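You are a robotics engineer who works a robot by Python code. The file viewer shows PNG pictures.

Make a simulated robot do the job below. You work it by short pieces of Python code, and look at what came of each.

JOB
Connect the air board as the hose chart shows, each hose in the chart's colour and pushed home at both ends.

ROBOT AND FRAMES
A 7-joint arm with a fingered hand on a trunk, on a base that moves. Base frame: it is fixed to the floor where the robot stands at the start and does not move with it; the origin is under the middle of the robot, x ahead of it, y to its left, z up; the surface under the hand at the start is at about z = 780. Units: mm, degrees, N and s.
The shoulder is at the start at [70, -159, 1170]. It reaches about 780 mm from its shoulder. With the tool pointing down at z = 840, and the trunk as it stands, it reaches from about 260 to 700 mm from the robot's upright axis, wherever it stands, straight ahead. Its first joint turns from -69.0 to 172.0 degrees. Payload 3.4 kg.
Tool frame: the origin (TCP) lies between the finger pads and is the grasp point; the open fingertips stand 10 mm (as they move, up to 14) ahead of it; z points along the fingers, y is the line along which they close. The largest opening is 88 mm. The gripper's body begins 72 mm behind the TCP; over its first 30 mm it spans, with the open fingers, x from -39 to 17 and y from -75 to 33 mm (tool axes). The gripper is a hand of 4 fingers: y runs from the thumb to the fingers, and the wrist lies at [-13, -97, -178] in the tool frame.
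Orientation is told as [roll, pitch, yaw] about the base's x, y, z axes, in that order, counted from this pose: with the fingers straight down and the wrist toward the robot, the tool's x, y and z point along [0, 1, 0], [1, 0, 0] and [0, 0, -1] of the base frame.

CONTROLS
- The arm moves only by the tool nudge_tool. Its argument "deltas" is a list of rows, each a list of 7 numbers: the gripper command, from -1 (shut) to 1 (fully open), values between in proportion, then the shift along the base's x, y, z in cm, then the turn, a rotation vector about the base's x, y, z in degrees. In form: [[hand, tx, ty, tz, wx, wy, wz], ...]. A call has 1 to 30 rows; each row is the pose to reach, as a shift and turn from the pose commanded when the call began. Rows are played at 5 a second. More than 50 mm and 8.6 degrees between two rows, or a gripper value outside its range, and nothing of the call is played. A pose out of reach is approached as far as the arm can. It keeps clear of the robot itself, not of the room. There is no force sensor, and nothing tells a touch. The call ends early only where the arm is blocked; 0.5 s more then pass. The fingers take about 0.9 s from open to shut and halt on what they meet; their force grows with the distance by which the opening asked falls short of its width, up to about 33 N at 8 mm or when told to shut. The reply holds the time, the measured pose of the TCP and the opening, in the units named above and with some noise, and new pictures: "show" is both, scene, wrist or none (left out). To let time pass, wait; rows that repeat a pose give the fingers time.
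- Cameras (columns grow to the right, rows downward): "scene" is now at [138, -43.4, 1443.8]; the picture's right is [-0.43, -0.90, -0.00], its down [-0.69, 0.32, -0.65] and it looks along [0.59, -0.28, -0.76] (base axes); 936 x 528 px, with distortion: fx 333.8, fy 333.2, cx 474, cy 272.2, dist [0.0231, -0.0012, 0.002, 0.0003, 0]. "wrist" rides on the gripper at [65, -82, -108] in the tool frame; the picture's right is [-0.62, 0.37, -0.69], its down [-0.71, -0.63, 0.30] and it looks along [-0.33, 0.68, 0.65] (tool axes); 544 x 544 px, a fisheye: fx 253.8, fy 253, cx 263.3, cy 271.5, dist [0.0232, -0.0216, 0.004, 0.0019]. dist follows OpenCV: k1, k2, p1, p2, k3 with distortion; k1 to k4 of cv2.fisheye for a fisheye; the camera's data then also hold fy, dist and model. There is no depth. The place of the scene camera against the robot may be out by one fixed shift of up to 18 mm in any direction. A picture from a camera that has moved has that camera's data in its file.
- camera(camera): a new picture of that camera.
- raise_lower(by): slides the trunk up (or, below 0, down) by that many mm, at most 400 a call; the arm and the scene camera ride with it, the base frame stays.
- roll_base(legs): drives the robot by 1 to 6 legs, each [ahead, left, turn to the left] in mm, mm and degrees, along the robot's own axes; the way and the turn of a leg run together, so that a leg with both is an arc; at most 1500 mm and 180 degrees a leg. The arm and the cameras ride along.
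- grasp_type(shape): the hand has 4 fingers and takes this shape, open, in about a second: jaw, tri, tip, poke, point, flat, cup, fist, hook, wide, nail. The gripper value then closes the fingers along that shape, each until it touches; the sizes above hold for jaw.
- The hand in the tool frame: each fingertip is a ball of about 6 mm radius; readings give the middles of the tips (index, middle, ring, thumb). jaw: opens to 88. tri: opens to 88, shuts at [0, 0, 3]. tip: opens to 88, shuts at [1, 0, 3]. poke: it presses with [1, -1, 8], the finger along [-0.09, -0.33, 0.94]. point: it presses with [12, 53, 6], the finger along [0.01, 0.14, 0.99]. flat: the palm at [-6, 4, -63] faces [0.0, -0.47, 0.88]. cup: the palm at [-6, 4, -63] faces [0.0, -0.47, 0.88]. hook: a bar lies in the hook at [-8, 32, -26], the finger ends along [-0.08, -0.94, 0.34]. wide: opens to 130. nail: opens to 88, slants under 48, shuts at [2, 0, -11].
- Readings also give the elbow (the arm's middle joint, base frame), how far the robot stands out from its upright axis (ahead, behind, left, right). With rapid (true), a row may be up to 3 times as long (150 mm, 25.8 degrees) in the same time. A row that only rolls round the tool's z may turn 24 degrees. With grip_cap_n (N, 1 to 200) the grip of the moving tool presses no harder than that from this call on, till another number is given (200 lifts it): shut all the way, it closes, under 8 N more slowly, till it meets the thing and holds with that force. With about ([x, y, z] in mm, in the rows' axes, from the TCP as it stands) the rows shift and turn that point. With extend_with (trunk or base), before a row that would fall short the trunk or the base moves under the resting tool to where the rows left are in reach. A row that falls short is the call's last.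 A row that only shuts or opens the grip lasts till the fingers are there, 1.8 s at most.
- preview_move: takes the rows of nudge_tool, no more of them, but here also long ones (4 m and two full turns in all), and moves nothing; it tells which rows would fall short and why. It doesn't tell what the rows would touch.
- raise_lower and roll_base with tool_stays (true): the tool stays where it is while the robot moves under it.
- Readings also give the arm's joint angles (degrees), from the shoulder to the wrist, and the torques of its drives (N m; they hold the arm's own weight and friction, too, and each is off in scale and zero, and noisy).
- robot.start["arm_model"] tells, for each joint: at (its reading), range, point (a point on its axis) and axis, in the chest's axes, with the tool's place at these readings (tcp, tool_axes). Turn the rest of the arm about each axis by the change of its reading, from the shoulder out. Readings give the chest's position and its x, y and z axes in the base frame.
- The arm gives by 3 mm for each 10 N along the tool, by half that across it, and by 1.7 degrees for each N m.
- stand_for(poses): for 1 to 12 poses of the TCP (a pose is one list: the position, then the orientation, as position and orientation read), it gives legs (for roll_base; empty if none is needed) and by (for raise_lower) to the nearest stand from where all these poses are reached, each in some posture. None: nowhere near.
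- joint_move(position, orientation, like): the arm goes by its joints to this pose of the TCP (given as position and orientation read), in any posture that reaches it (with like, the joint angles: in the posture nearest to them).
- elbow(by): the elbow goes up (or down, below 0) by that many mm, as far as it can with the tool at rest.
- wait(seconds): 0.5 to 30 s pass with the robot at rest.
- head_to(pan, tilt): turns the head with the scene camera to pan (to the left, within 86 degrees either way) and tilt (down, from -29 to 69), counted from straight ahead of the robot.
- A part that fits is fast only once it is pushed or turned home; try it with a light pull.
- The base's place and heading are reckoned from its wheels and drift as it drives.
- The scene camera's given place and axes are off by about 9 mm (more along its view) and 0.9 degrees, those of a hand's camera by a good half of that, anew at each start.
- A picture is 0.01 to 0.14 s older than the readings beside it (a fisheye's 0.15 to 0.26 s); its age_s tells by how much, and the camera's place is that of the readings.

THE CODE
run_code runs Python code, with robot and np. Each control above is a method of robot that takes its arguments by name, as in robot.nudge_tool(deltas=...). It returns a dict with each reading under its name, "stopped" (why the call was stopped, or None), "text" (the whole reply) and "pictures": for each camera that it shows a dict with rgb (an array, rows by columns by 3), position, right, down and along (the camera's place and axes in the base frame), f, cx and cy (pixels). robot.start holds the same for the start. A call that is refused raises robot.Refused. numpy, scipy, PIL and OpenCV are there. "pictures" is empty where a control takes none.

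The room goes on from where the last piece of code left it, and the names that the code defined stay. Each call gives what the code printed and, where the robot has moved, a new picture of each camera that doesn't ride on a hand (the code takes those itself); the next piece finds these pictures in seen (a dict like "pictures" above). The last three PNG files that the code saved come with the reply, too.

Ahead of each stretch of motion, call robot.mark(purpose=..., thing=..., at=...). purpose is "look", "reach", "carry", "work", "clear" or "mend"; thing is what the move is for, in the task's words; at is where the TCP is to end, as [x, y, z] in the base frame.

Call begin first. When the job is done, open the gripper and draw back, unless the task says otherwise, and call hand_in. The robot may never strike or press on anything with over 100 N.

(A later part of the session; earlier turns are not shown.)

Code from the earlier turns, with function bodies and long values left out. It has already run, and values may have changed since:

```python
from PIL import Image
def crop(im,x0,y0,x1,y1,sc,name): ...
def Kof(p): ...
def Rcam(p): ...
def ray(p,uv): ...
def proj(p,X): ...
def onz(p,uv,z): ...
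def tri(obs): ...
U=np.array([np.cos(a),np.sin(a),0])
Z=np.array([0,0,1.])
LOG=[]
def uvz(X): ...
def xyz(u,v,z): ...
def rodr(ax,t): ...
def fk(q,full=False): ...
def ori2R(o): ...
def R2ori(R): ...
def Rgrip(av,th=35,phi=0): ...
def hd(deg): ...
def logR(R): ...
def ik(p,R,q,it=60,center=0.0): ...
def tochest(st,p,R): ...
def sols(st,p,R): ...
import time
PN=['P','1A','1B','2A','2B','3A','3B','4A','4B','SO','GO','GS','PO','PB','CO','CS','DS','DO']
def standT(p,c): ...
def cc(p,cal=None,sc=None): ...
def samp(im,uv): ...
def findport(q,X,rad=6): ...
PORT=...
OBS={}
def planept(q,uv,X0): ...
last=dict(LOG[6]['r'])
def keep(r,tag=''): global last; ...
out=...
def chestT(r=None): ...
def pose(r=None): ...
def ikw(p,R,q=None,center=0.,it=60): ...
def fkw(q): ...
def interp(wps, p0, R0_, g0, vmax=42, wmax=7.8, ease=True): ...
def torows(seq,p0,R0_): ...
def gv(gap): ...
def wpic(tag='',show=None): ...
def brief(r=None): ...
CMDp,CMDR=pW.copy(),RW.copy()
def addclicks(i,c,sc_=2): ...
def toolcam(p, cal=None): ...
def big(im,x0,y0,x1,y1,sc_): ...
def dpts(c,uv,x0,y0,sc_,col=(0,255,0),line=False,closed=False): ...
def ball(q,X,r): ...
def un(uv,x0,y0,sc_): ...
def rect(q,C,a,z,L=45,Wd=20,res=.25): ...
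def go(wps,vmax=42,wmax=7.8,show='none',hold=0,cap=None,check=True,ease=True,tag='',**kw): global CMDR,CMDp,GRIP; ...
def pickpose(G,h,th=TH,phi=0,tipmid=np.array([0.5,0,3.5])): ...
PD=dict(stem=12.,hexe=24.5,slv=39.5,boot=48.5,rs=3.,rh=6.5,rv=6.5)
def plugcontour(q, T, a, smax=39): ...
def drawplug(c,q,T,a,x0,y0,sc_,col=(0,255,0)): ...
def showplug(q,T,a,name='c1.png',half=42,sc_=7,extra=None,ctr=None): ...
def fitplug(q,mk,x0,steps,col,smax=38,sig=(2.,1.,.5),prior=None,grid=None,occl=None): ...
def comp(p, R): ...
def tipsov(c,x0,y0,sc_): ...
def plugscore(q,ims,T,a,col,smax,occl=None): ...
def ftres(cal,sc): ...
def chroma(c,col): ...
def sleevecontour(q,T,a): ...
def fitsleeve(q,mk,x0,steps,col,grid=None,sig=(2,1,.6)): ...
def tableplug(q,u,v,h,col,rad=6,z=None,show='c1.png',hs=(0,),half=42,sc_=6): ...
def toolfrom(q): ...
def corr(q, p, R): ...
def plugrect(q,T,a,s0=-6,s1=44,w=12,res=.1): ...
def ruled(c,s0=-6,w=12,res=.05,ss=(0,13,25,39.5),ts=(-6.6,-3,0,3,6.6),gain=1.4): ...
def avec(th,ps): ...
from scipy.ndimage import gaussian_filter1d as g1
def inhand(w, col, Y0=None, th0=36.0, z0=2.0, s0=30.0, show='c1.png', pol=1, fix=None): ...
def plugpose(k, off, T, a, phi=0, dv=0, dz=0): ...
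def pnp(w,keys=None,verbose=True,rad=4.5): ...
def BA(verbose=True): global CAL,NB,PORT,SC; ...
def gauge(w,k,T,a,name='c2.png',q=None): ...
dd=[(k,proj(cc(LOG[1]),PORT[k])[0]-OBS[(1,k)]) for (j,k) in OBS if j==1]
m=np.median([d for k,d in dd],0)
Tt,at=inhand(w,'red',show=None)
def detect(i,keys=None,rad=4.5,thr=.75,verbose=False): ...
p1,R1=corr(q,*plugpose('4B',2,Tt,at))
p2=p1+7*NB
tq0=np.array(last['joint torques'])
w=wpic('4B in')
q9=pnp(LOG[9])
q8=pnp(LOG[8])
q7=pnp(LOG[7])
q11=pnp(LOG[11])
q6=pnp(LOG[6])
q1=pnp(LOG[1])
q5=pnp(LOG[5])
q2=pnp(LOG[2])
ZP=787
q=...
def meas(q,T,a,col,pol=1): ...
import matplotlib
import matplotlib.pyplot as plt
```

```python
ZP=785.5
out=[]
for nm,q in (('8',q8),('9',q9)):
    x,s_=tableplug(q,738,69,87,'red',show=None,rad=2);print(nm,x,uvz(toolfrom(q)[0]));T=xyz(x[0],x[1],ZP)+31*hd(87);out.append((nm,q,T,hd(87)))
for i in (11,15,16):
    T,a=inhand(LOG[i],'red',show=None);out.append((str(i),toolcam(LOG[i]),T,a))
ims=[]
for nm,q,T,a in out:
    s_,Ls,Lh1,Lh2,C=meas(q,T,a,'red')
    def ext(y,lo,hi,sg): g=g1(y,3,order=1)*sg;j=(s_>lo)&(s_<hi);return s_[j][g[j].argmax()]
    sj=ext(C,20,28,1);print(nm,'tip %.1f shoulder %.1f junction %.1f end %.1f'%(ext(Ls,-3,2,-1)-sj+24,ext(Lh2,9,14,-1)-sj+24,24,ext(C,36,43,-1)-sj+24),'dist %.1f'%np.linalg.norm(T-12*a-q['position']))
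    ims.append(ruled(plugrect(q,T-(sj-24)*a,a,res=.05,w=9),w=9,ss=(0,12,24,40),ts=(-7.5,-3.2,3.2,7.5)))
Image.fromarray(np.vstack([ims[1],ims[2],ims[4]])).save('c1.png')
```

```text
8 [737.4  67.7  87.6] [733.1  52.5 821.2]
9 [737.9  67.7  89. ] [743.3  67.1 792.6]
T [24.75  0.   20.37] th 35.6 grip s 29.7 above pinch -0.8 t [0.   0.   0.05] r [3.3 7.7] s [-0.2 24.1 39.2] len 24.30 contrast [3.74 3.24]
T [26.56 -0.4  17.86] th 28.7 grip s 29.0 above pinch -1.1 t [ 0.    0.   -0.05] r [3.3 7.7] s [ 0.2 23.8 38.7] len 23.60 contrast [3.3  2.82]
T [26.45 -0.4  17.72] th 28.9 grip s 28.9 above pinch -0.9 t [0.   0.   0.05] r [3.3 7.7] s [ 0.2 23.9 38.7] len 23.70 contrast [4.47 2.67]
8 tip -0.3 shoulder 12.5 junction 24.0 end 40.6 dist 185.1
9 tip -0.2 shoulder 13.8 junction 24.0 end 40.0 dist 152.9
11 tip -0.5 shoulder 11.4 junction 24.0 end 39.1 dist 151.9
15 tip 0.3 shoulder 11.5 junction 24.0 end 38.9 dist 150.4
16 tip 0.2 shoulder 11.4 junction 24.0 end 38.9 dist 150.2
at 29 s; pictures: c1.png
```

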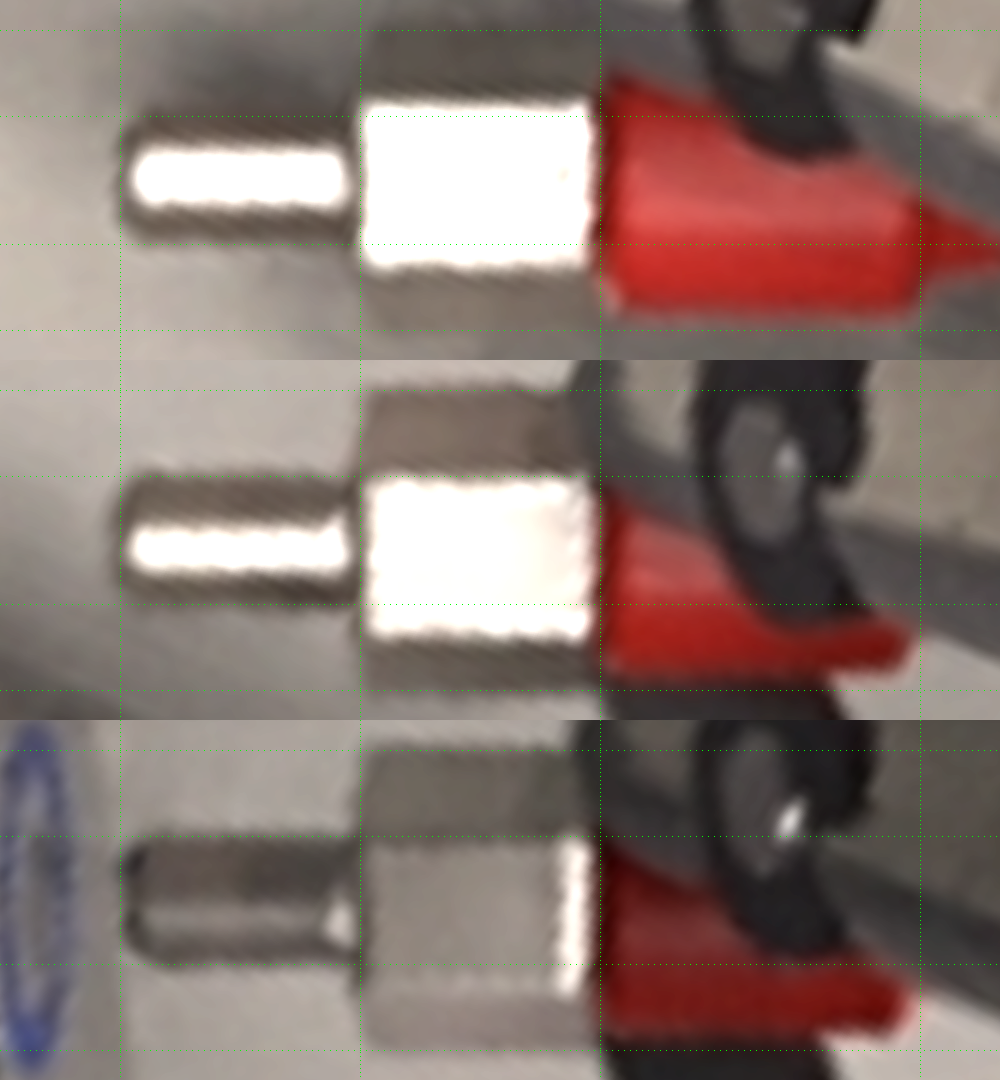

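```python
q10=pnp(LOG[10]);p,R=toolfrom(q10);print('tool',uvz(p))
for Y0 in (-1.4,-.4,.6,1.6):
    T,a=inhand(LOG[10],'red',Y0=Y0,show=None,z0=5);print('   world mid',uvz(p+R@(T-20*a)))
x,s_=tableplug(q10,738,68,88,'red',rad=2,show=None);print(x,R.T@(xyz(x[0],x[1],ZP)-p))
T,a=inhand(LOG[17],'red',show='c1.png',th0=29,s0=28,z0=2)
A=big(LOG[10]['rgb'],205,270,305,350,5);B=big(LOG[11]['rgb'],205,270,305,350,5);C=big(LOG[16]['rgb'],205,270,305,350,5);D=big(LOG[17]['rgb'],205,270,305,350,5)
for c,i in zip((A,B,C,D),(10,11,16,17)):
    qt=toolcam(LOG[i])
    for f in (LOG[i]['r']['fingertips'][0],LOG[i]['r']['fingertips'][3]): dpts(c,ball(qt,np.array(f),6),205,270,5,(180,180,0),line=True)
Image.fromarray(np.clip(np.vstack([np.hstack([A,B]),np.hstack([C,D])])*1.5,0,255).astype(np.uint8)).save('c2.png')
```

```text
pnp ['P', 'SO'] d [ 1.43 -1.26  0.14] [-0.13  0.01  0.02] rms 0.03
tool [739.2  66.4 790.2]
T [23.68 -1.4  23.26] th 38.5 grip s 30.6 above pinch -1.1 t [ 0.    0.05 -0.05] r [3.4  7.75] s [-0.2 24.1 39.8] len 24.30 contrast [2.79 1.01]
   world mid [738.6  79.3 786.4]
T [23.13 -0.4  24.54] th 38.1 grip s 31.0 above pinch -2.6 t [-0.05  0.05  0.05] r [3.45 7.85] s [-0.3 24.4 40.2] len 24.70 contrast [2.78 1.04]
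   world mid [739.6  79.6 784.9]
T [22.56  0.6  25.86] th 38.1 grip s 31.3 above pinch -4.0 t [-0.1   0.1   0.05] r [3.5 7.9] s [-0.4 24.6 40.6] len 25.00 contrast [2.73 1.06]
   world mid [740.6  79.9 783.5]
T [21.96  1.6  27.35] th 38.3 grip s 31.8 above pinch -5.5 t [-0.05  0.1   0.05] r [3.55 7.9 ] s [-0.6 24.6 40.9] len 25.20 contrast [2.69 1.02]
   world mid [741.7  80.3 782. ]
[739.2  67.6  84.7] [-1.8 -0.1  4.5]
T [24.18  1.1  19.18] th 30.6 grip s 29.0 above pinch -2.5 t [ 0.05 -0.1   0.05] r [3.25 7.8 ] s [-0.3 24.3 39.3] len 24.60 contrast [4.74 2.94]
at 29 s; pictures: c1.png, c2.png
```

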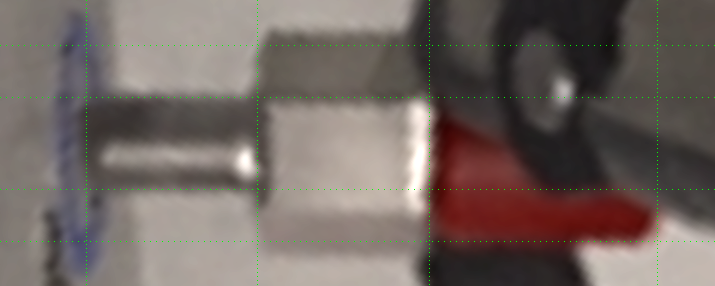

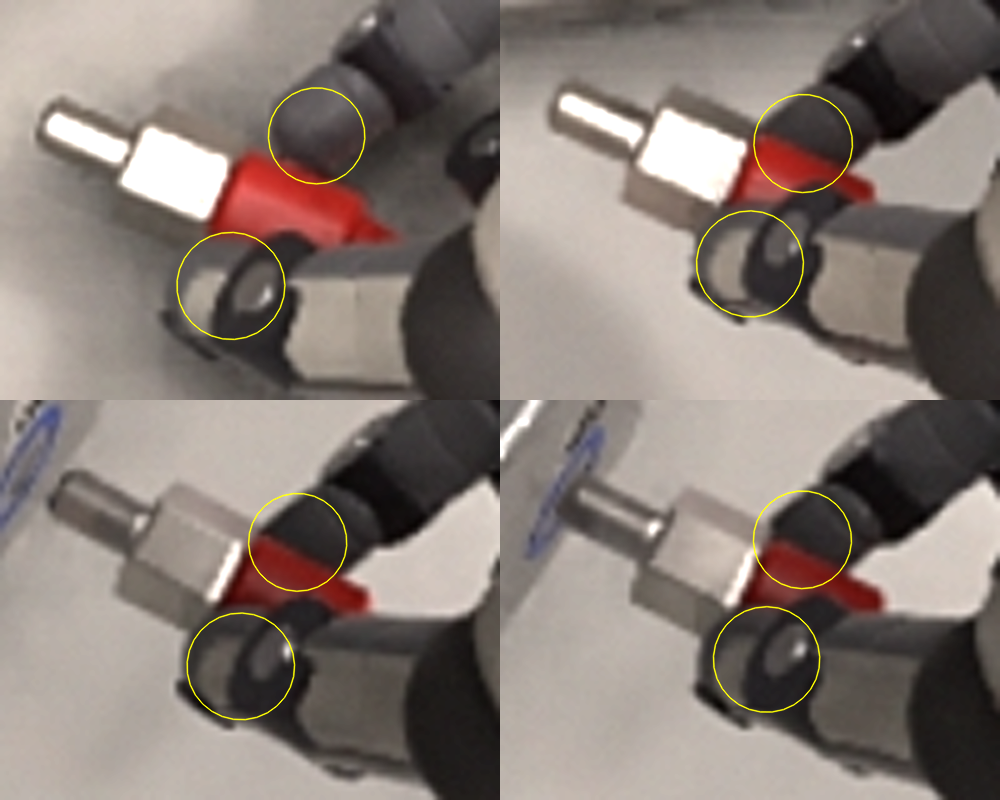

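```python
robot.mark(purpose='mend',thing='line the red plug up with port 4B again',at=list(PORT['4B']-35*NB))
yr=np.cross(NB,Z)
r=go([(CMDp-6*NB,CMDR),(CMDp-11*NB+2.2*Z-1.4*yr,CMDR)],vmax=5,hold=1);brief();print(last['fingertips'],uvz(np.array(last['position'])-CMDp))
w=wpic('4B near2');Tt,at=inhand(w,'red',Y0=last['fingertips'][0][1]-8.4,th0=29,s0=28);q=gauge(w,'4B',Tt,at)
```

```text
t 30.9 stopped None uvz [ 757.6 -357.1  855. ] ori [28.6, -0.2, -105.3] gap 6.8 q [116.5, 36.3, 28.0, 90.2, 63.7, 60.8, -16.7]
[[0.7, 9.1, 3.1], [-7.3, -2.2, -50.4], [-21.3, -3.3, -56.4], [3.8, -10.4, 2.1]] [-0.3 -0.  -0.8]
T [27.7   0.7  16.38] th 23.1 grip s 28.8 above pinch -2.7 t [-0.05  0.1   0.05] r [3.25 7.7 ] s [ 0.1 23.9 39.1] len 23.80 contrast [4.59 3.27]
pnp ['3A', '3B', '4A', 'CO'] d [ 2.31  0.39 -0.46] [-0.02  0.02  0.04] rms 0.02
tip to port 4B: before face 4.5, left 0.5, up 4.2; axis left 0.2 deg, up 5.2 deg
at 31 s; pictures: scene, c1.png, c2.png
```

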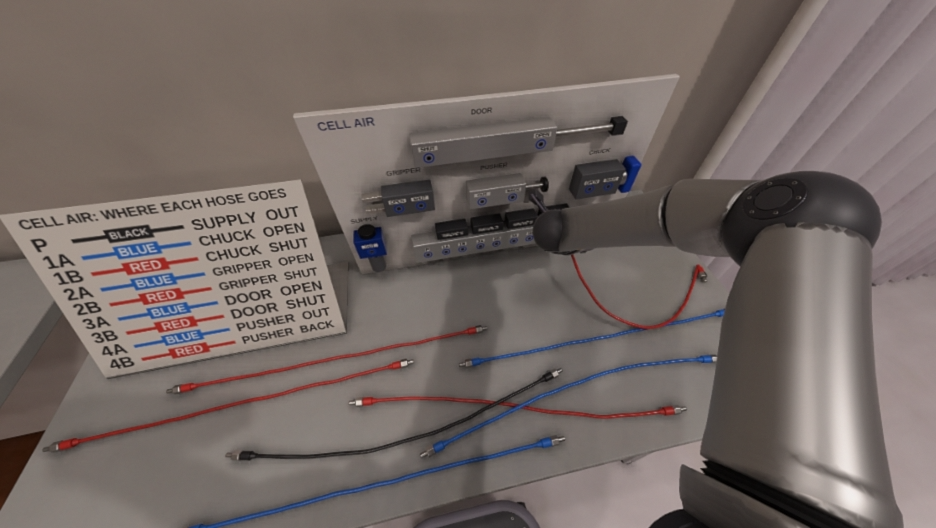

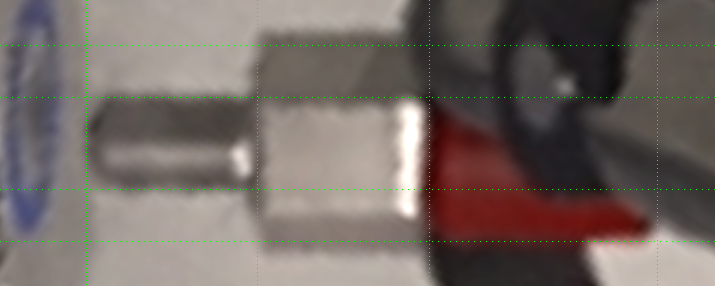

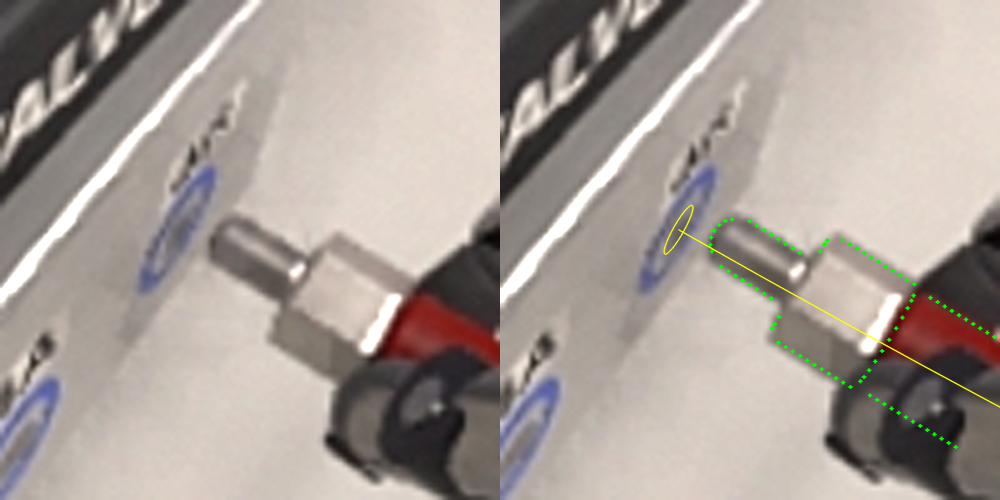

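```python
def inhand(w,col,Y0=None,psi=0.,th0=32.,z0=2.,s0=29.,show='c1.png',pol=1,quiet=False):
    # plug in the tool frame; its axis is taken to pass y=Y0 at the pinch and to slant by psi toward +y
    qt=toolcam(w);ft=np.array(w['r']['fingertips']);Y0=ft[0,1]-8.4 if Y0 is None else Y0
    mid=(ft[0]+ft[3])/2;a=avec(th0,psi);T=np.array([0,Y0,z0])+s0*a;res=.1;W=14;S0=-10
    G0=np.array([mid[0],Y0,mid[2]])
    for it in range(4):
        ah=np.array([a[0],0,a[2]]);ah/=np.linalg.norm(ah);pn=np.array([0,1,0])*np.cos(np.radians(psi))-ah*np.sin(np.radians(psi))
        def hit(X):
            d=X-qt['position'];return qt['position']+d*((G0-qt['position'])@pn)/(d@pn)
        c=plugrect(qt,T,a,S0,48,W,res).astype(np.float32);t_=np.arange(W,-W,-res);s_=np.arange(S0,48,res)
        L=np.log(c.mean(-1)+20);C=chroma(c,col);sl=lambda a_,b_:slice(int((a_-S0)/res),int((b_-S0)/res));tl=lambda a_,b_:slice(int((W-b_)/res),int((W-a_)/res))
        def pair(s1,s2,r0,r1,rng_):
            g=g1(L[:,sl(s1,s2)].mean(1),3,order=1)*pol;best=[]
            for r in np.arange(r0,r1+.01,.05):
                tt=np.arange(-rng_,rng_,.05);up=-np.interp(tt+r,t_[::-1],g[::-1]);dn=np.interp(tt-r,t_[::-1],g[::-1])
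                v=np.sqrt(np.maximum(up,0)*np.maximum(dn,0));j=v.argmax();best.append((v[j],tt[j],r))
            return max(best)
        rg=6 if it==0 else 1.5
        v1,t1,r1=pair(3,9,2.9,3.6,rg);v2,t2,r2=pair(14,19,6.3,8.1,rg)
        g=g1(C[:,sl(27,35)].mean(1),3,order=1);m=np.abs(t_+PD['rv']-t2)<2.5;t3=t_[m][g[m].argmin()]+PD['rv']
        g=g1(np.minimum(L,np.median(L[tl(t1-2,t1+2),sl(-3,-1.5)]))[tl(t1-2.6,t1+2.6)].mean(0) if pol>0 and it>0 else L[tl(t1-2.6,t1+2.6)].mean(0),3,order=1)*pol
        g2=g1(C[tl(t3-6,t3-3)].mean(0),3,order=1);m=np.abs(s_-24)<(7 if it==0 else 2.5);sj=s_[m][g2[m].argmax()]
        m=np.abs(s_-sj+24)<1.5;stip=s_[m][g[m].argmin()]
        g=g1(C[tl(t3-6.3,t3-5.3)].mean(0),3,order=1);m=np.abs(s_-sj-16)<3;se=s_[m][g[m].argmin()]
        k=np.polyfit([6,16.5,31],[t1,t2,t3],1,w=[1,.7,.8])
        d=T-15*a-qt['position'];n=np.cross(a,d);n/=np.linalg.norm(n);st=(stip+sj-24)/2
        A_=hit(T-st*a+np.polyval(k,st)*n);B_=hit(T-(st+30)*a+np.polyval(k,st+30)*n);T=A_;a=(A_-B_)/np.linalg.norm(A_-B_)
    th=np.degrees(np.arctan2(a[2],a[0]))
    if not quiet:
      with np.printoptions(precision=2): print('T',T,'th %.1f'%th,'grip s %.1f'%((T-mid)@a),'above pinch %.1f'%((T-mid)@np.array([a[2],0,-a[0]])),'shear %.1f'%((ft[3]-ft[0])@ah),'t',np.array([t1,t2,t3]),'r',np.array([r1,r2]),'s',np.array([stip,sj,se]),'len %.2f'%(sj-stip),'contrast',np.array([v1,v2])*100)
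    if show: Image.fromarray(ruled(plugrect(qt,T,a,res=.07,w=10),w=10,res=.07,ss=(0,12,24,40),ts=(-6.85,-3.2,3.2,6.85))).save(show)
    return T,a
Tt,at=inhand(w,'red',Y0=1.0,psi=2.6,th0=27,show=None);q=gauge(w,'4B',Tt,at,name=None)
robot.mark(purpose='work',thing='push the red hose into port 4B',at=list(PORT['4B']-17*NB))
p1,R1=corr(q,*plugpose('4B',2.5,Tt,at))
r=go([(p1,R1)],vmax=3,wmax=2,hold=1);print(last['fingertips'])
w=wpic('4B near3');T2,a2=inhand(w,'red',Y0=1.0,psi=2.6,th0=27,show=None);q=gauge(w,'4B',T2,a2)
```

```text
T [26.79  2.32 18.53] th 27.0 grip s 29.2 above pinch -3.1 shear 2.3 t [0.   0.1  0.05] r [3.3 7.8] s [-0.1 24.  39.1] len 24.10 contrast [4.58 3.26]
pnp ['3A', '3B', '4A', 'CO'] d [ 2.31  0.39 -0.46] [-0.02  0.02  0.04] rms 0.02
tip to port 4B: before face 4.3, left -1.1, up 1.8; axis left -2.4 deg, up 1.4 deg
[[0.7, 9.1, 3.1], [-7.5, -2.1, -49.0], [-21.3, -3.3, -56.4], [3.8, -10.4, 2.1]]
T [26.55  2.31 18.62] th 25.4 grip s 28.9 above pinch -4.0 shear 2.4 t [0.   0.   0.05] r [3.3 7.9] s [ 0.1 23.9 39.3] len 23.80 contrast [4.29 2.89]
pnp ['3A', '3B', '4A', 'CO'] d [ 1.07  1.44 -0.67] [ 0.04  0.05 -0.15] rms 0.06
tip to port 4B: before face 3.2, left -0.1, up -0.8; axis left 0.2 deg, up 1.8 deg
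at 32 s; pictures: scene, c2.png
```

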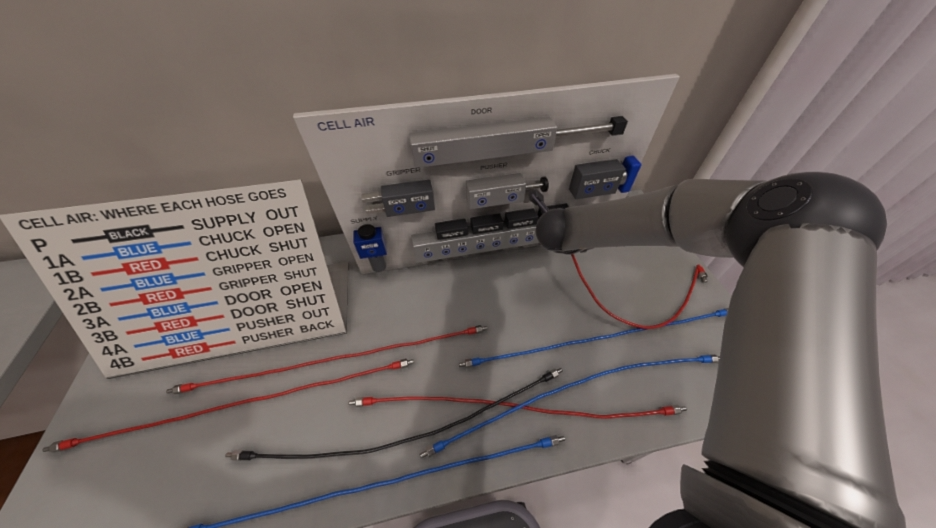

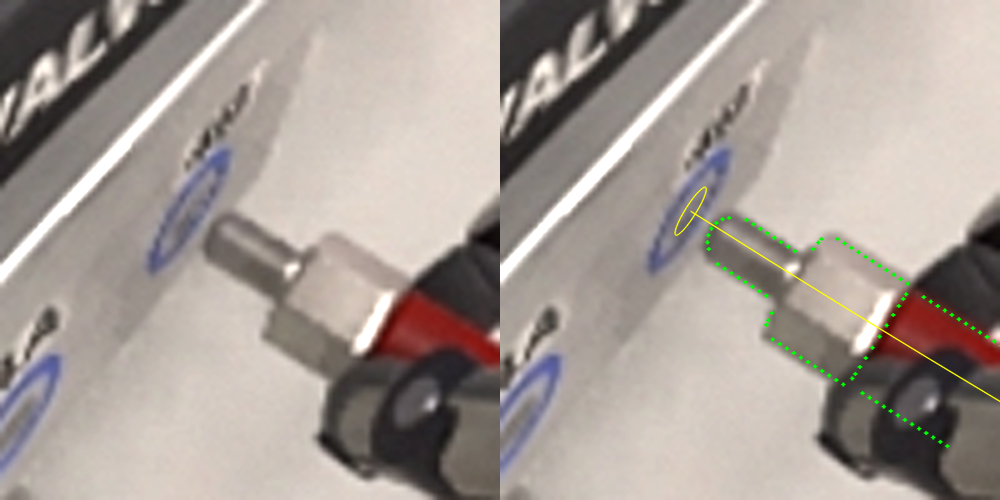

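```python
Tt,at=T2,a2
p1=CMDp+0.8*Z-0.1*yr;tq0=np.array(last['joint torques'])
r=go([(p1+1*NB,CMDR),(p1+8*NB,CMDR)],vmax=3,hold=1);brief();print(last['fingertips'],uvz(np.array(last['position'])-CMDp),np.array(last['joint torques'])-tq0)
w=wpic('4B in2');q=gauge(w,'4B',Tt,at)
```

```text
t 33.3 stopped None uvz [ 767.7 -357.4  854.5] ori [27.3, 0.0, -102.9] gap 7.1 q [115.8, 36.1, 28.3, 87.6, 64.8, 58.3, -21.1]
[[1.4, 7.8, 3.4], [-7.5, -2.1, -49.0], [-20.9, -3.8, -55.4], [0.7, -11.6, 2.1]] [-0.  -0.3 -1.1] [-0.2 -1.1  0.5 -0.5 -0.2 -0.4  0. ]
pnp ['3A', '3B', 'CO'] d [0.34 0.84 0.63] [0.02 0.12 0.02] rms 0.05
tip to port 4B: before face -4.0, left -0.5, up 0.3; axis left 0.2 deg, up 1.9 deg
at 33 s; pictures: scene, c2.png
```

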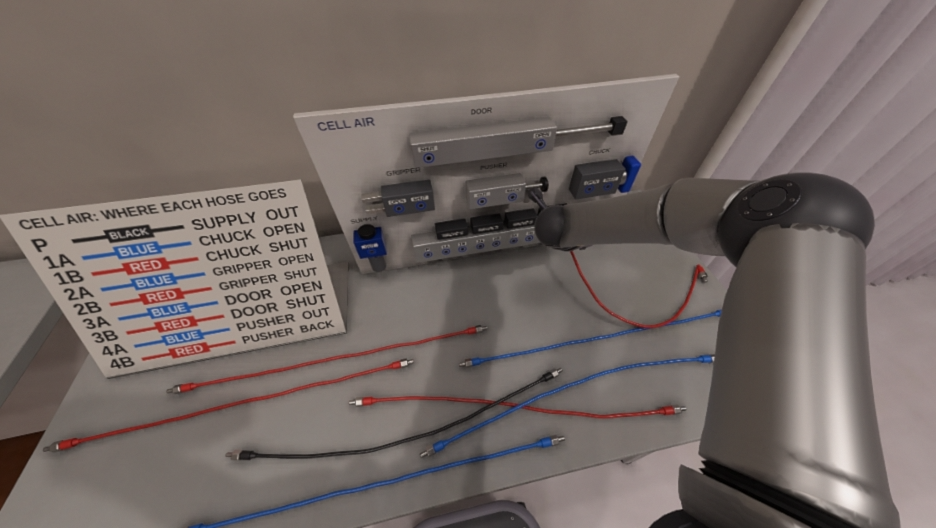

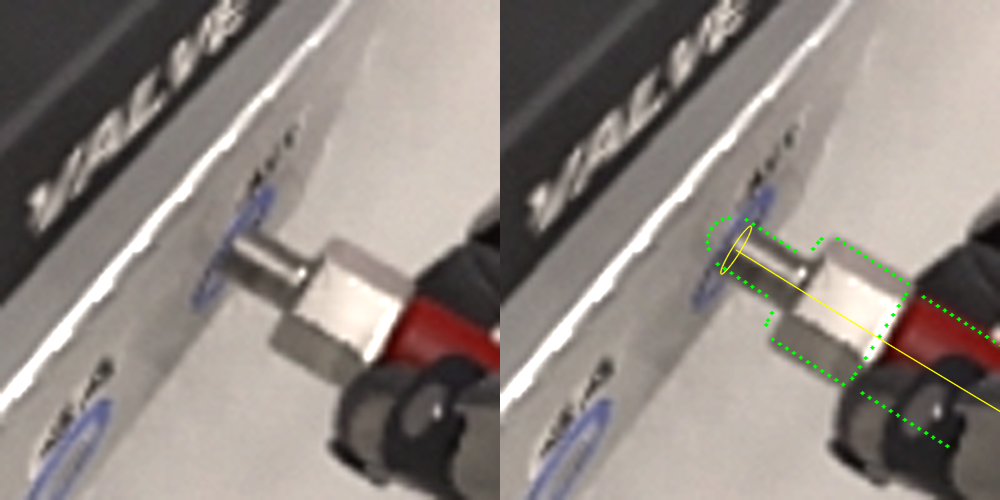

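```python
def gapview(w,k,name='c1.png',q=None):
    # strip along the port's axis; green lines at the face and at 12, 24, 28 mm before it
    q=q or pnp(w,verbose=False)
    c=plugrect(q,PORT[k],NB,s0=-8,s1=44,w=13,res=.07);g=min(2.2,215/np.percentile(c,90))
    c=ruled(c,s0=-8,w=13,res=.07,ss=(0,12,28),ts=(-7.5,7.5),gain=g)
    if name: Image.fromarray(c).save(name)
    return c
r=go([(CMDp+9*NB,CMDR)],vmax=3,hold=1);brief();print(last['fingertips'],uvz(np.array(last['position'])-CMDp),np.array(last['joint torques'])-tq0)
w=wpic('4B in3');q=gauge(w,'4B',Tt,at);gapview(w,'4B',q=q);
```

```text
t 34.4 stopped None uvz [ 772.2 -358.5  854.6] ori [27.1, 0.1, -102.9] gap 5.7 q [114.7, 35.2, 28.8, 85.2, 66.2, 57.9, -22.7]
[[0.9, 10.2, 2.9], [-7.5, -2.1, -49.0], [-20.9, -3.8, -55.4], [-0.8, -9.1, 1.9]] [-4.4 -1.4 -1. ] [ 2.  -2.4  2.2 -2.7 -1.2 -1.2  0.1]
no ports
tip to port 4B: before face -8.2, left -2.9, up 0.8; axis left 0.1 deg, up 1.7 deg
at 34 s; pictures: scene, c2.png, c1.png
```

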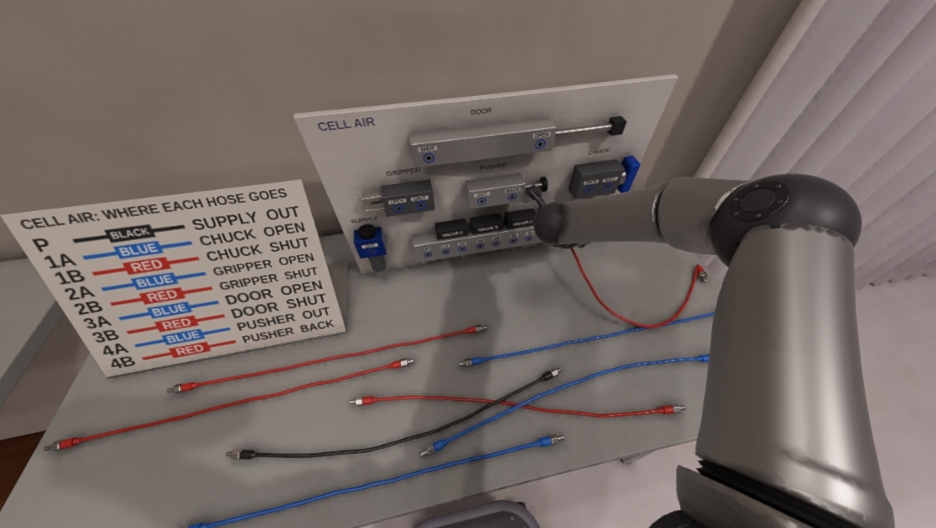

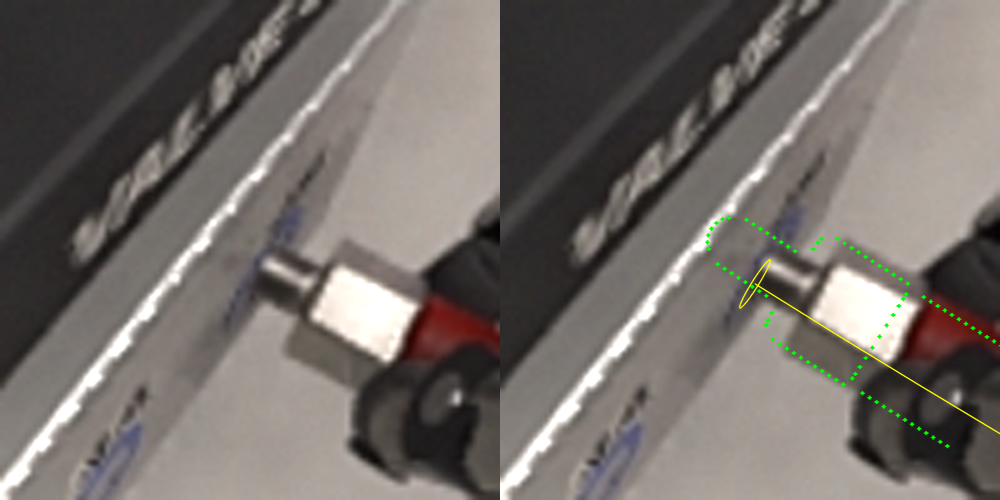

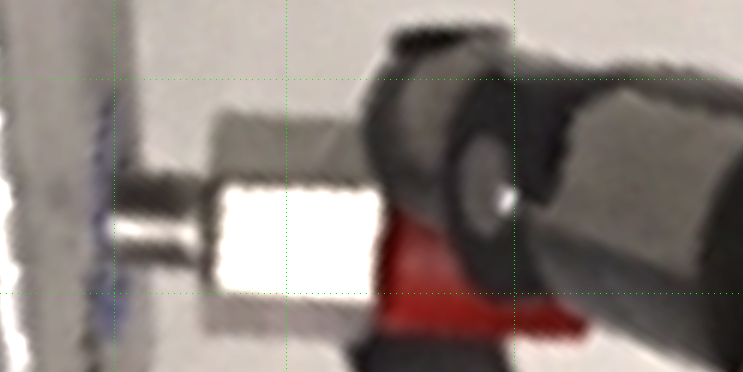

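```python
def force(tq0,r=None):
    r=r or last;Rc,tc=chestT(r);p,R,ps,axs=fk(np.array(r['joint angles']),True)
    J=np.cross(axs,(p-ps)/1000)@Rc.T;d=np.array(r['joint torques'])-tq0;wt=1/np.array([.8,.8,.5,.5,.15,.15,.1])
    F=np.linalg.lstsq(J*wt[:,None],d*wt,rcond=None)[0];return uvz(F)
print(force(tq0))
r=go([(CMDp+5*NB,CMDR)],vmax=3,hold=1);brief();print(last['fingertips'],uvz(np.array(last['position'])-CMDp),force(tq0))
w=wpic('4B in4');gapview(w,'4B');
```

```text
[12.4 -0.1 -1.7]
t 35.1 stopped None uvz [ 772.  -359.1  854.3] ori [27.0, -0.1, -103.2] gap 6.2 q [114.2, 34.7, 29.1, 84.0, 66.9, 57.9, -23.3]
[[0.9, 10.2, 2.9], [-7.5, -2.1, -49.0], [-20.9, -3.8, -55.4], [-1.7, -10.1, 1.0]] [-9.7 -2.1 -1.3] [20.2  0.8 -2.7]
no ports
at 35 s; pictures: scene, c1.png
```

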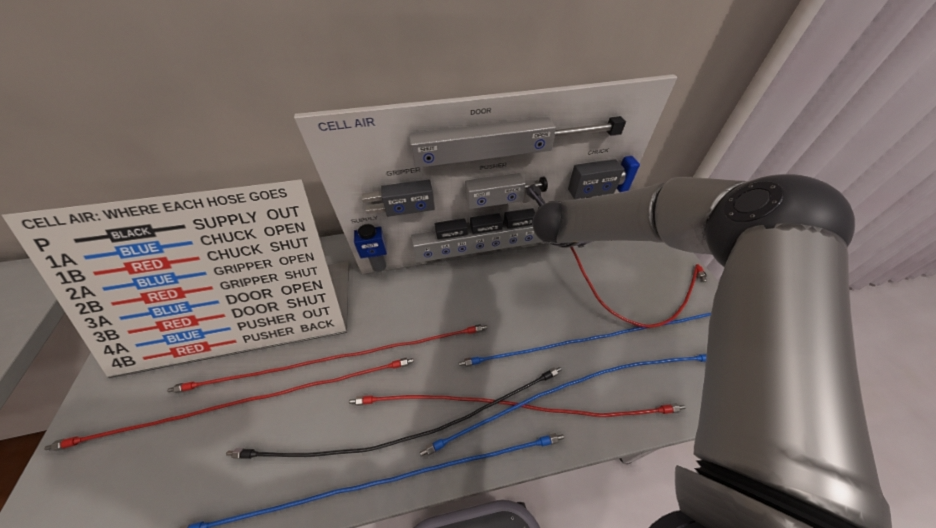

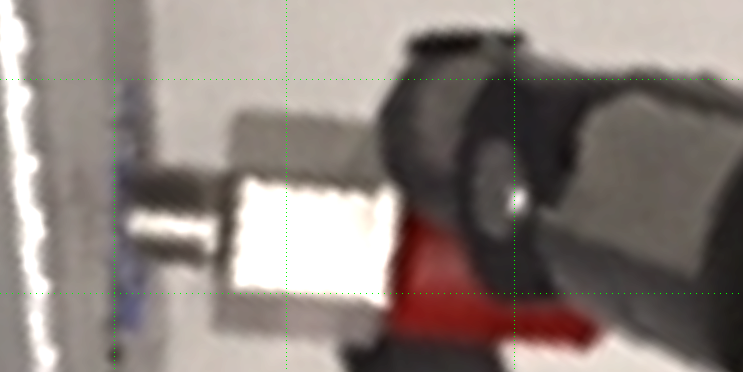

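```python
r=go([(CMDp-2.3*yr-1*NB,rodr(Z,np.radians(-3))@CMDR)],vmax=1.2,wmax=1.5,hold=1);brief();print(last['fingertips'],uvz(np.array(last['position'])-CMDp),force(tq0))
w=wpic('4B in5');gapview(w,'4B');
```

```text
t 36.3 stopped None uvz [ 774.5 -357.   856.4] ori [27.2, 0.2, -106.5] gap 6.3 q [113.5, 33.4, 29.9, 82.8, 69.0, 60.3, -21.7]
[[-0.5, 10.6, 4.0], [-7.5, -2.1, -49.0], [-20.9, -3.8, -55.4], [-4.0, -6.8, 1.2]] [-6.1 -2.3  0.8] [16.2  1.9 -1.2]
no ports
at 36 s; pictures: scene, c1.png
```

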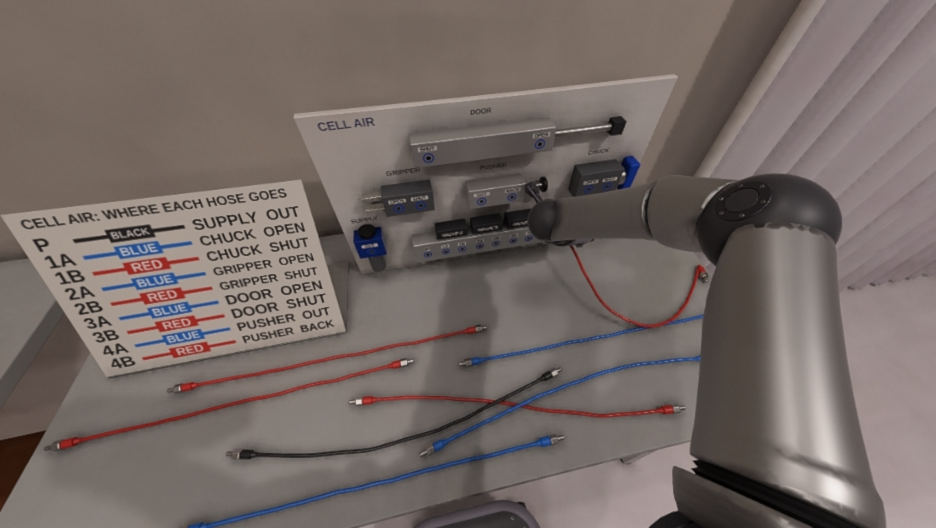

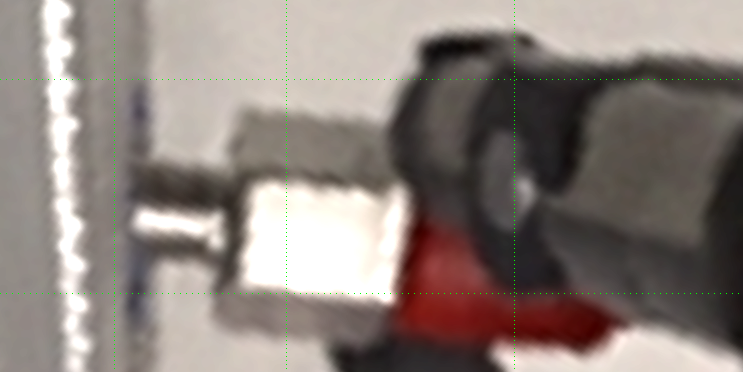

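```python
def about(p,R,X,Rd):  # turn pose (p,R) by Rd about the world point X
    return X+Rd@(p-X),Rd@R
p0_=CMDp-6*NB-0.5*Z;Xp=p0_+CMDR@np.array([0,1,2.5]);wp=[(p0_,CMDR)]
for d in (6,12,18): wp.append(about(p0_,CMDR,Xp,rodr(CMDR[:,1],np.radians(d))))
r=go(wp,vmax=4,wmax=4,hold=1);brief();print(last['fingertips'],uvz(np.array(last['position'])-CMDp),force(tq0))
w=wpic('4B in6',2);q=pnp(w);gapview(w,'4B',q=q);p,R=toolfrom(q);print(uvz(p-PORT['4B']))
```

```text
t 38.1 stopped None uvz [ 771.8 -356.6  853.9] ori [45.0, 0.4, -106.0] gap 6.3 q [113.7, 37.3, 26.6, 94.2, 43.6, 60.7, 8.4]
[[-0.5, 10.6, 4.0], [-7.5, -2.1, -49.0], [-20.9, -3.8, -55.4], [-2.6, -6.6, 1.6]] [-2.3 -1.8 -0.7] [5.5 2.9 1.9]
pnp ['3A', '3B', '4A', 'CO', 'CS'] d [ 2.69  1.53 -0.47] [0.04 0.96 0.02] rms 0.09
[-23.4   1.2   3.9]
at 38 s; pictures: scene, w0.png, c1.png
```

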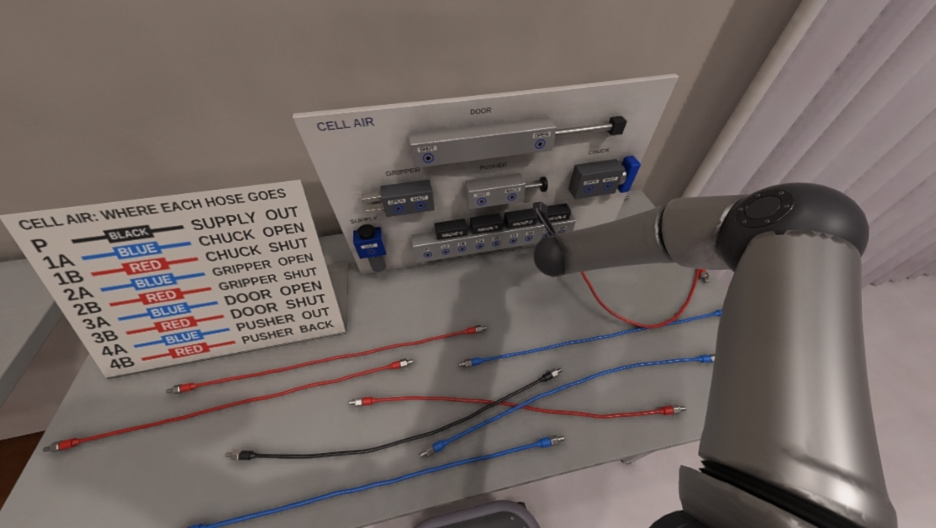

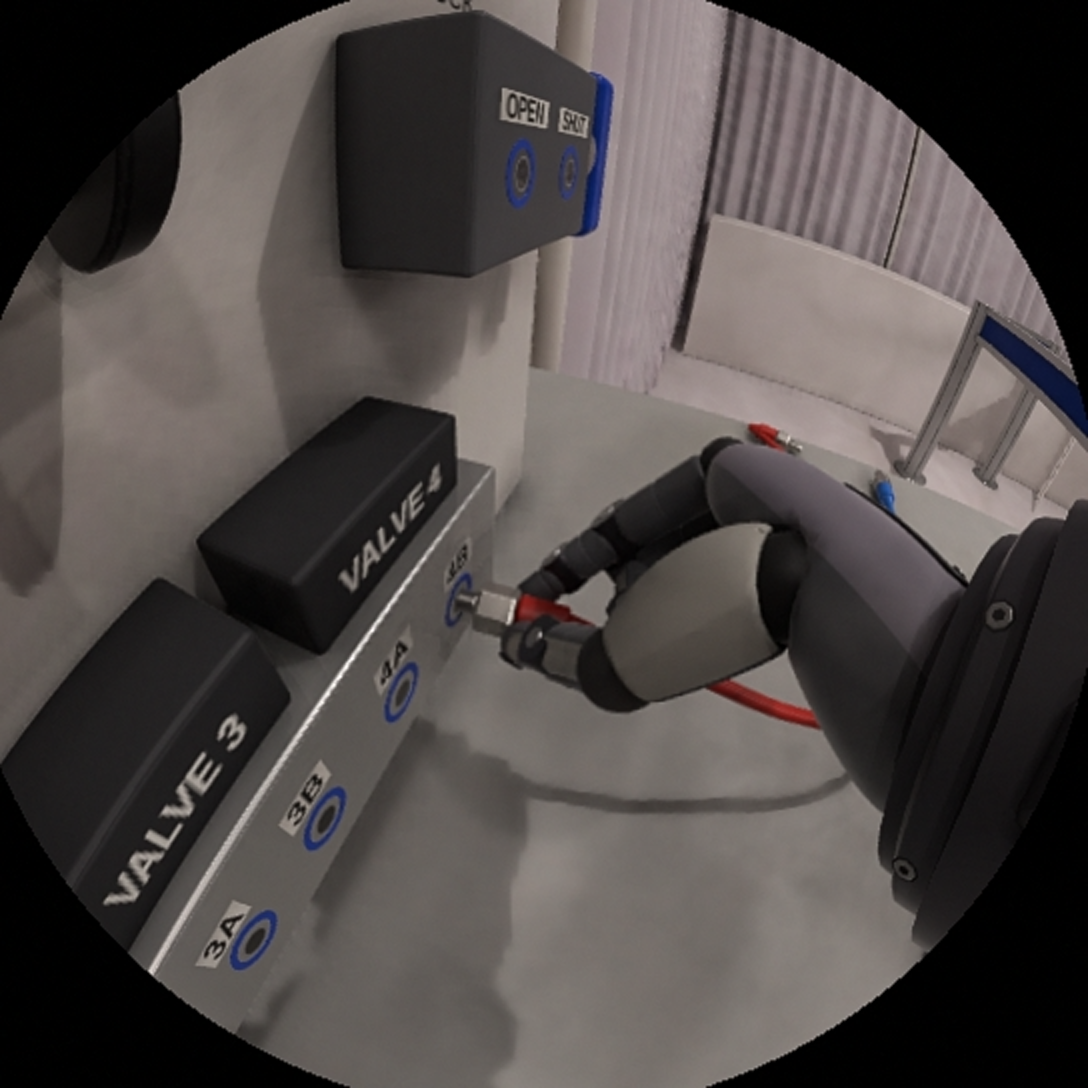

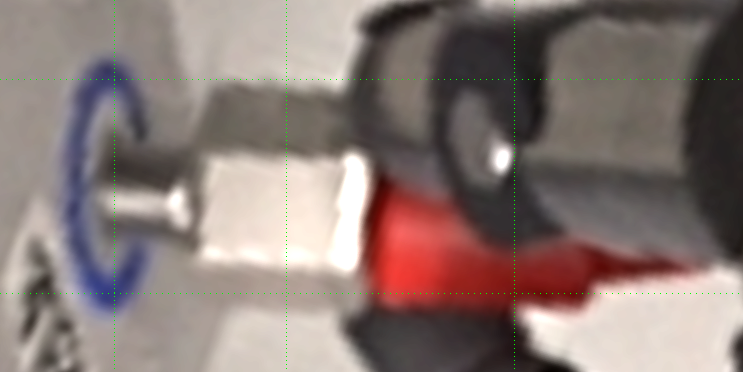

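```python
def wpic(tag='',show=None,settle=0.45):
    time.sleep(settle)
    r=keep(robot.camera(camera='wrist'),tag);p=LOG[-1]
    if show: crop(p['rgb'],0,0,544,544,show,'w0.png')
    return p
def seat(w,k,col,q=None,name='c1.png',verbose=True):
    # gap under the nut and tilt (as seen) of a plug that stands in port k
    q=q or pnp(w,verbose=False);res=.1;W=14;S0=-4
    c=plugrect(q,PORT[k],NB,S0,44,W,res).astype(np.float32);t_=np.arange(W,-W,-res);s_=np.arange(S0,44,res)
    C=chroma(c,col);sl=lambda a_,b_:slice(int((a_-S0)/res),int((b_-S0)/res));tl=lambda a_,b_:slice(int((W-b_)/res),int((W-a_)/res))
    g=g1(C[tl(-6.5,-4.5)].mean(0),3,order=1);m=(s_>9)&(s_<26);sj=s_[m][g[m].argmax()]
    ts=[]
    for a_ in (2,6,10):
        g=g1(C[:,sl(sj+a_,sj+a_+3.5)].mean(1),3,order=1);m=(t_<-3)&(t_>-13);ts.append(t_[m][g[m].argmin()]+PD['rv'])
    off=np.mean(ts);p,R=toolfrom(q);e=p+R@np.array([0,1,2.5])-PORT[k]
    if verbose: print('gap %.1f  sleeve offset (+thumb side) %.1f'%(sj-12,off),np.array(ts),' pinch: before face %.1f left %.1f up %.1f'%(-e@NB,-e@yr,e[2]))
    if name: gapview(w,k,name=name,q=q)
    return sj-12,off
w=wpic('4B in6b');q=pnp(w);seat(w,'4B','red',q)
```

```text
pnp ['3A', '3B', '4A', 'CO', 'CS'] d [ 2.71  1.51 -0.44] [0.05 0.97 0.02] rms 0.09
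gap 5.7  sleeve offset (+thumb side) -1.6 [-1.7 -1.9 -1.2]  pinch: before face 21.6 left 0.4 up 2.1
at 38 s; pictures: c1.png
```

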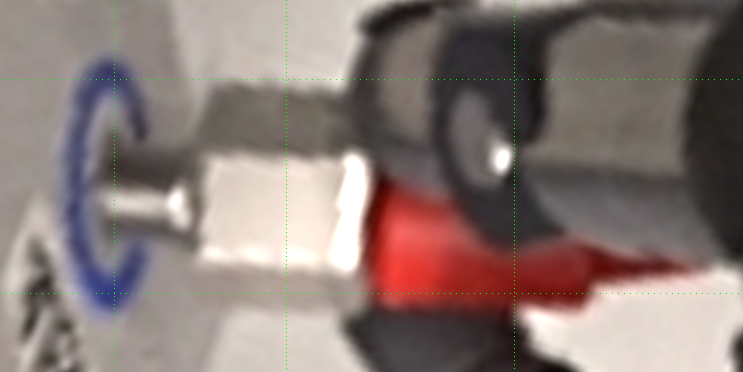

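```python
r=keep(robot.wait(seconds=.5));brief();print(last['fingertips'],force(tq0))
w=wpic('4B in6c',settle=0);detect(w['id'],verbose=True);q=pnp(w);seat(w,'4B','red',q)
```

```text
t 38.6 stopped None uvz [ 771.8 -356.5  853.9] ori [45.2, 0.4, -106.0] gap 6.3 q [113.7, 37.4, 26.6, 94.2, 43.6, 60.7, 8.4]
[[0.2, 11.4, 4.2], [-7.5, -2.1, -49.0], [-20.9, -3.8, -55.4], [-2.6, -6.6, 1.6]] [5.7 3.1 1.5]
26 3A 0.95 (-0.7,-1.4) | 3B 0.94 (-1.3,-1.1) | 4A 0.90 (-1.7,-1.0) | 4B 0.51 (-8.0,3.7) | CO 0.95 (-2.6,0.4) | CS 0.87 (-2.9,0.3)
pnp ['3A', '3B', '4A', 'CO', 'CS'] d [ 0.79  1.2  -0.39] [ 0.    0.05 -0.08] rms 0.03
gap 5.8  sleeve offset (+thumb side) -1.6 [-1.8 -1.8 -1.2]  pinch: before face 21.9 left 0.4 up 2.2
at 39 s; pictures: scene, c1.png
```

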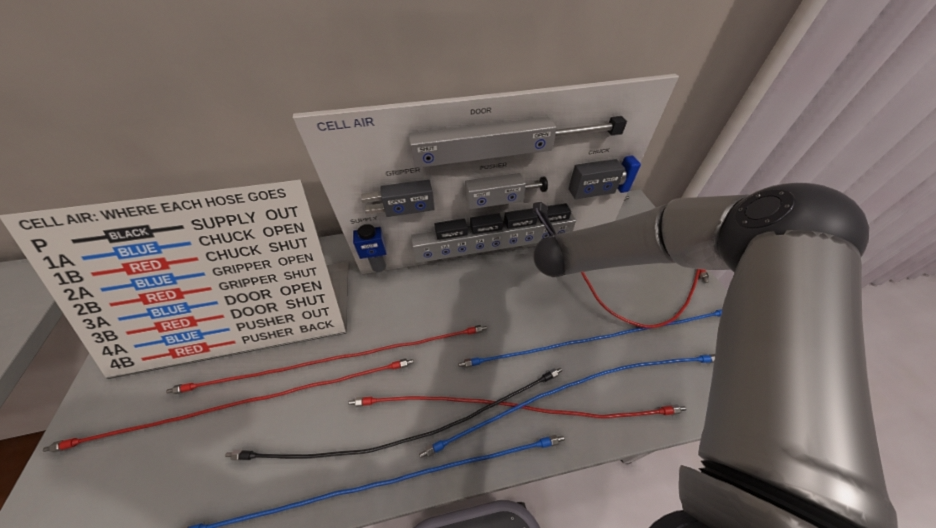

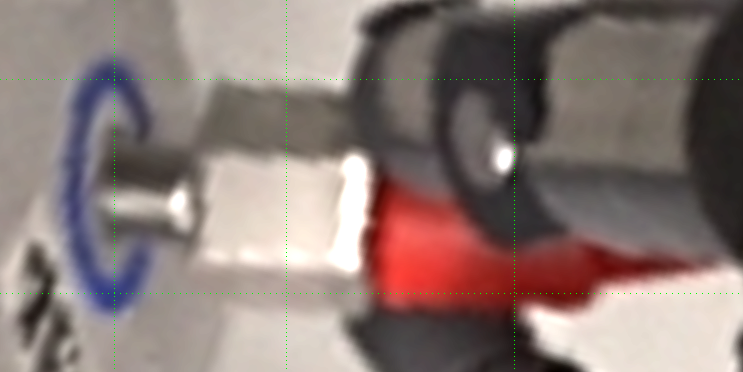

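```python
r=go([(CMDp-2*yr,CMDR),(CMDp-3*yr+7*NB,CMDR)],vmax=2.5,hold=2);brief();print(last['fingertips'],uvz(np.array(last['position'])-CMDp),force(tq0))
w=wpic('4B in7',settle=0);q=pnp(w);seat(w,'4B','red',q)
```

```text
t 40.0 stopped None uvz [ 773.5 -356.2  854.4] ori [44.9, 0.3, -106.3] gap 6.5 q [113.0, 36.6, 26.9, 93.0, 44.5, 60.5, 7.9]
[[0.2, 11.4, 4.2], [-7.5, -2.1, -49.0], [-20.9, -3.8, -55.4], [-2.4, -6.3, 1.4]] [-7.5 -4.4 -0.2] [16.4  3.9  1. ]
pnp ['3A', '3B', '4A', 'CO', 'CS'] d [ 1.85  0.71 -0.06] [-0.03 -0.   -0.09] rms 0.03
gap 5.4  sleeve offset (+thumb side) -1.1 [-1.2 -1.2 -0.7]  pinch: before face 20.6 left 1.5 up 1.9
at 40 s; pictures: scene, c1.png
```

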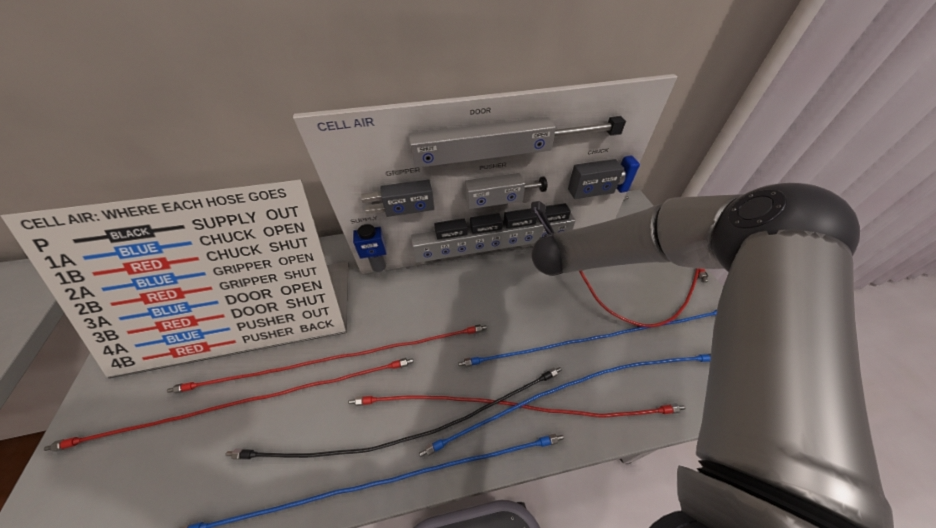

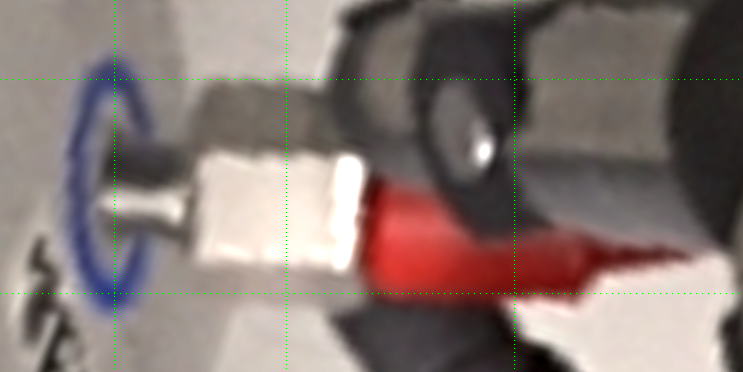

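```python
r=go([(CMDp-3*yr+7*NB,CMDR)],vmax=2.5,hold=2);brief();print(last['fingertips'],uvz(np.array(last['position'])-CMDp),force(tq0))
w=wpic('4B in8',settle=0);q=pnp(w);seat(w,'4B','red',q)
```

```text
t 41.3 stopped None uvz [ 774.7 -353.7  854. ] ori [44.8, 0.4, -106.8] gap 7.7 q [112.3, 35.6, 27.4, 91.5, 45.9, 60.5, 7.4]
[[0.4, 15.7, 3.4], [-7.5, -2.1, -49.0], [-20.9, -3.8, -55.4], [-3.8, -3.2, -0.4]] [-13.3  -5.   -0.6] [27.6  3.2 -1.2]
pnp ['3A', '3B', '4A', 'CO', 'CS'] d [ 1.57  1.12 -1.16] [-0.05  0.06 -0.07] rms 0.04
gap 5.2  sleeve offset (+thumb side) -1.5 [-1.7 -1.3 -1.3]  pinch: before face 18.4 left 3.7 up 2.0
at 41 s; pictures: scene, c1.png
```

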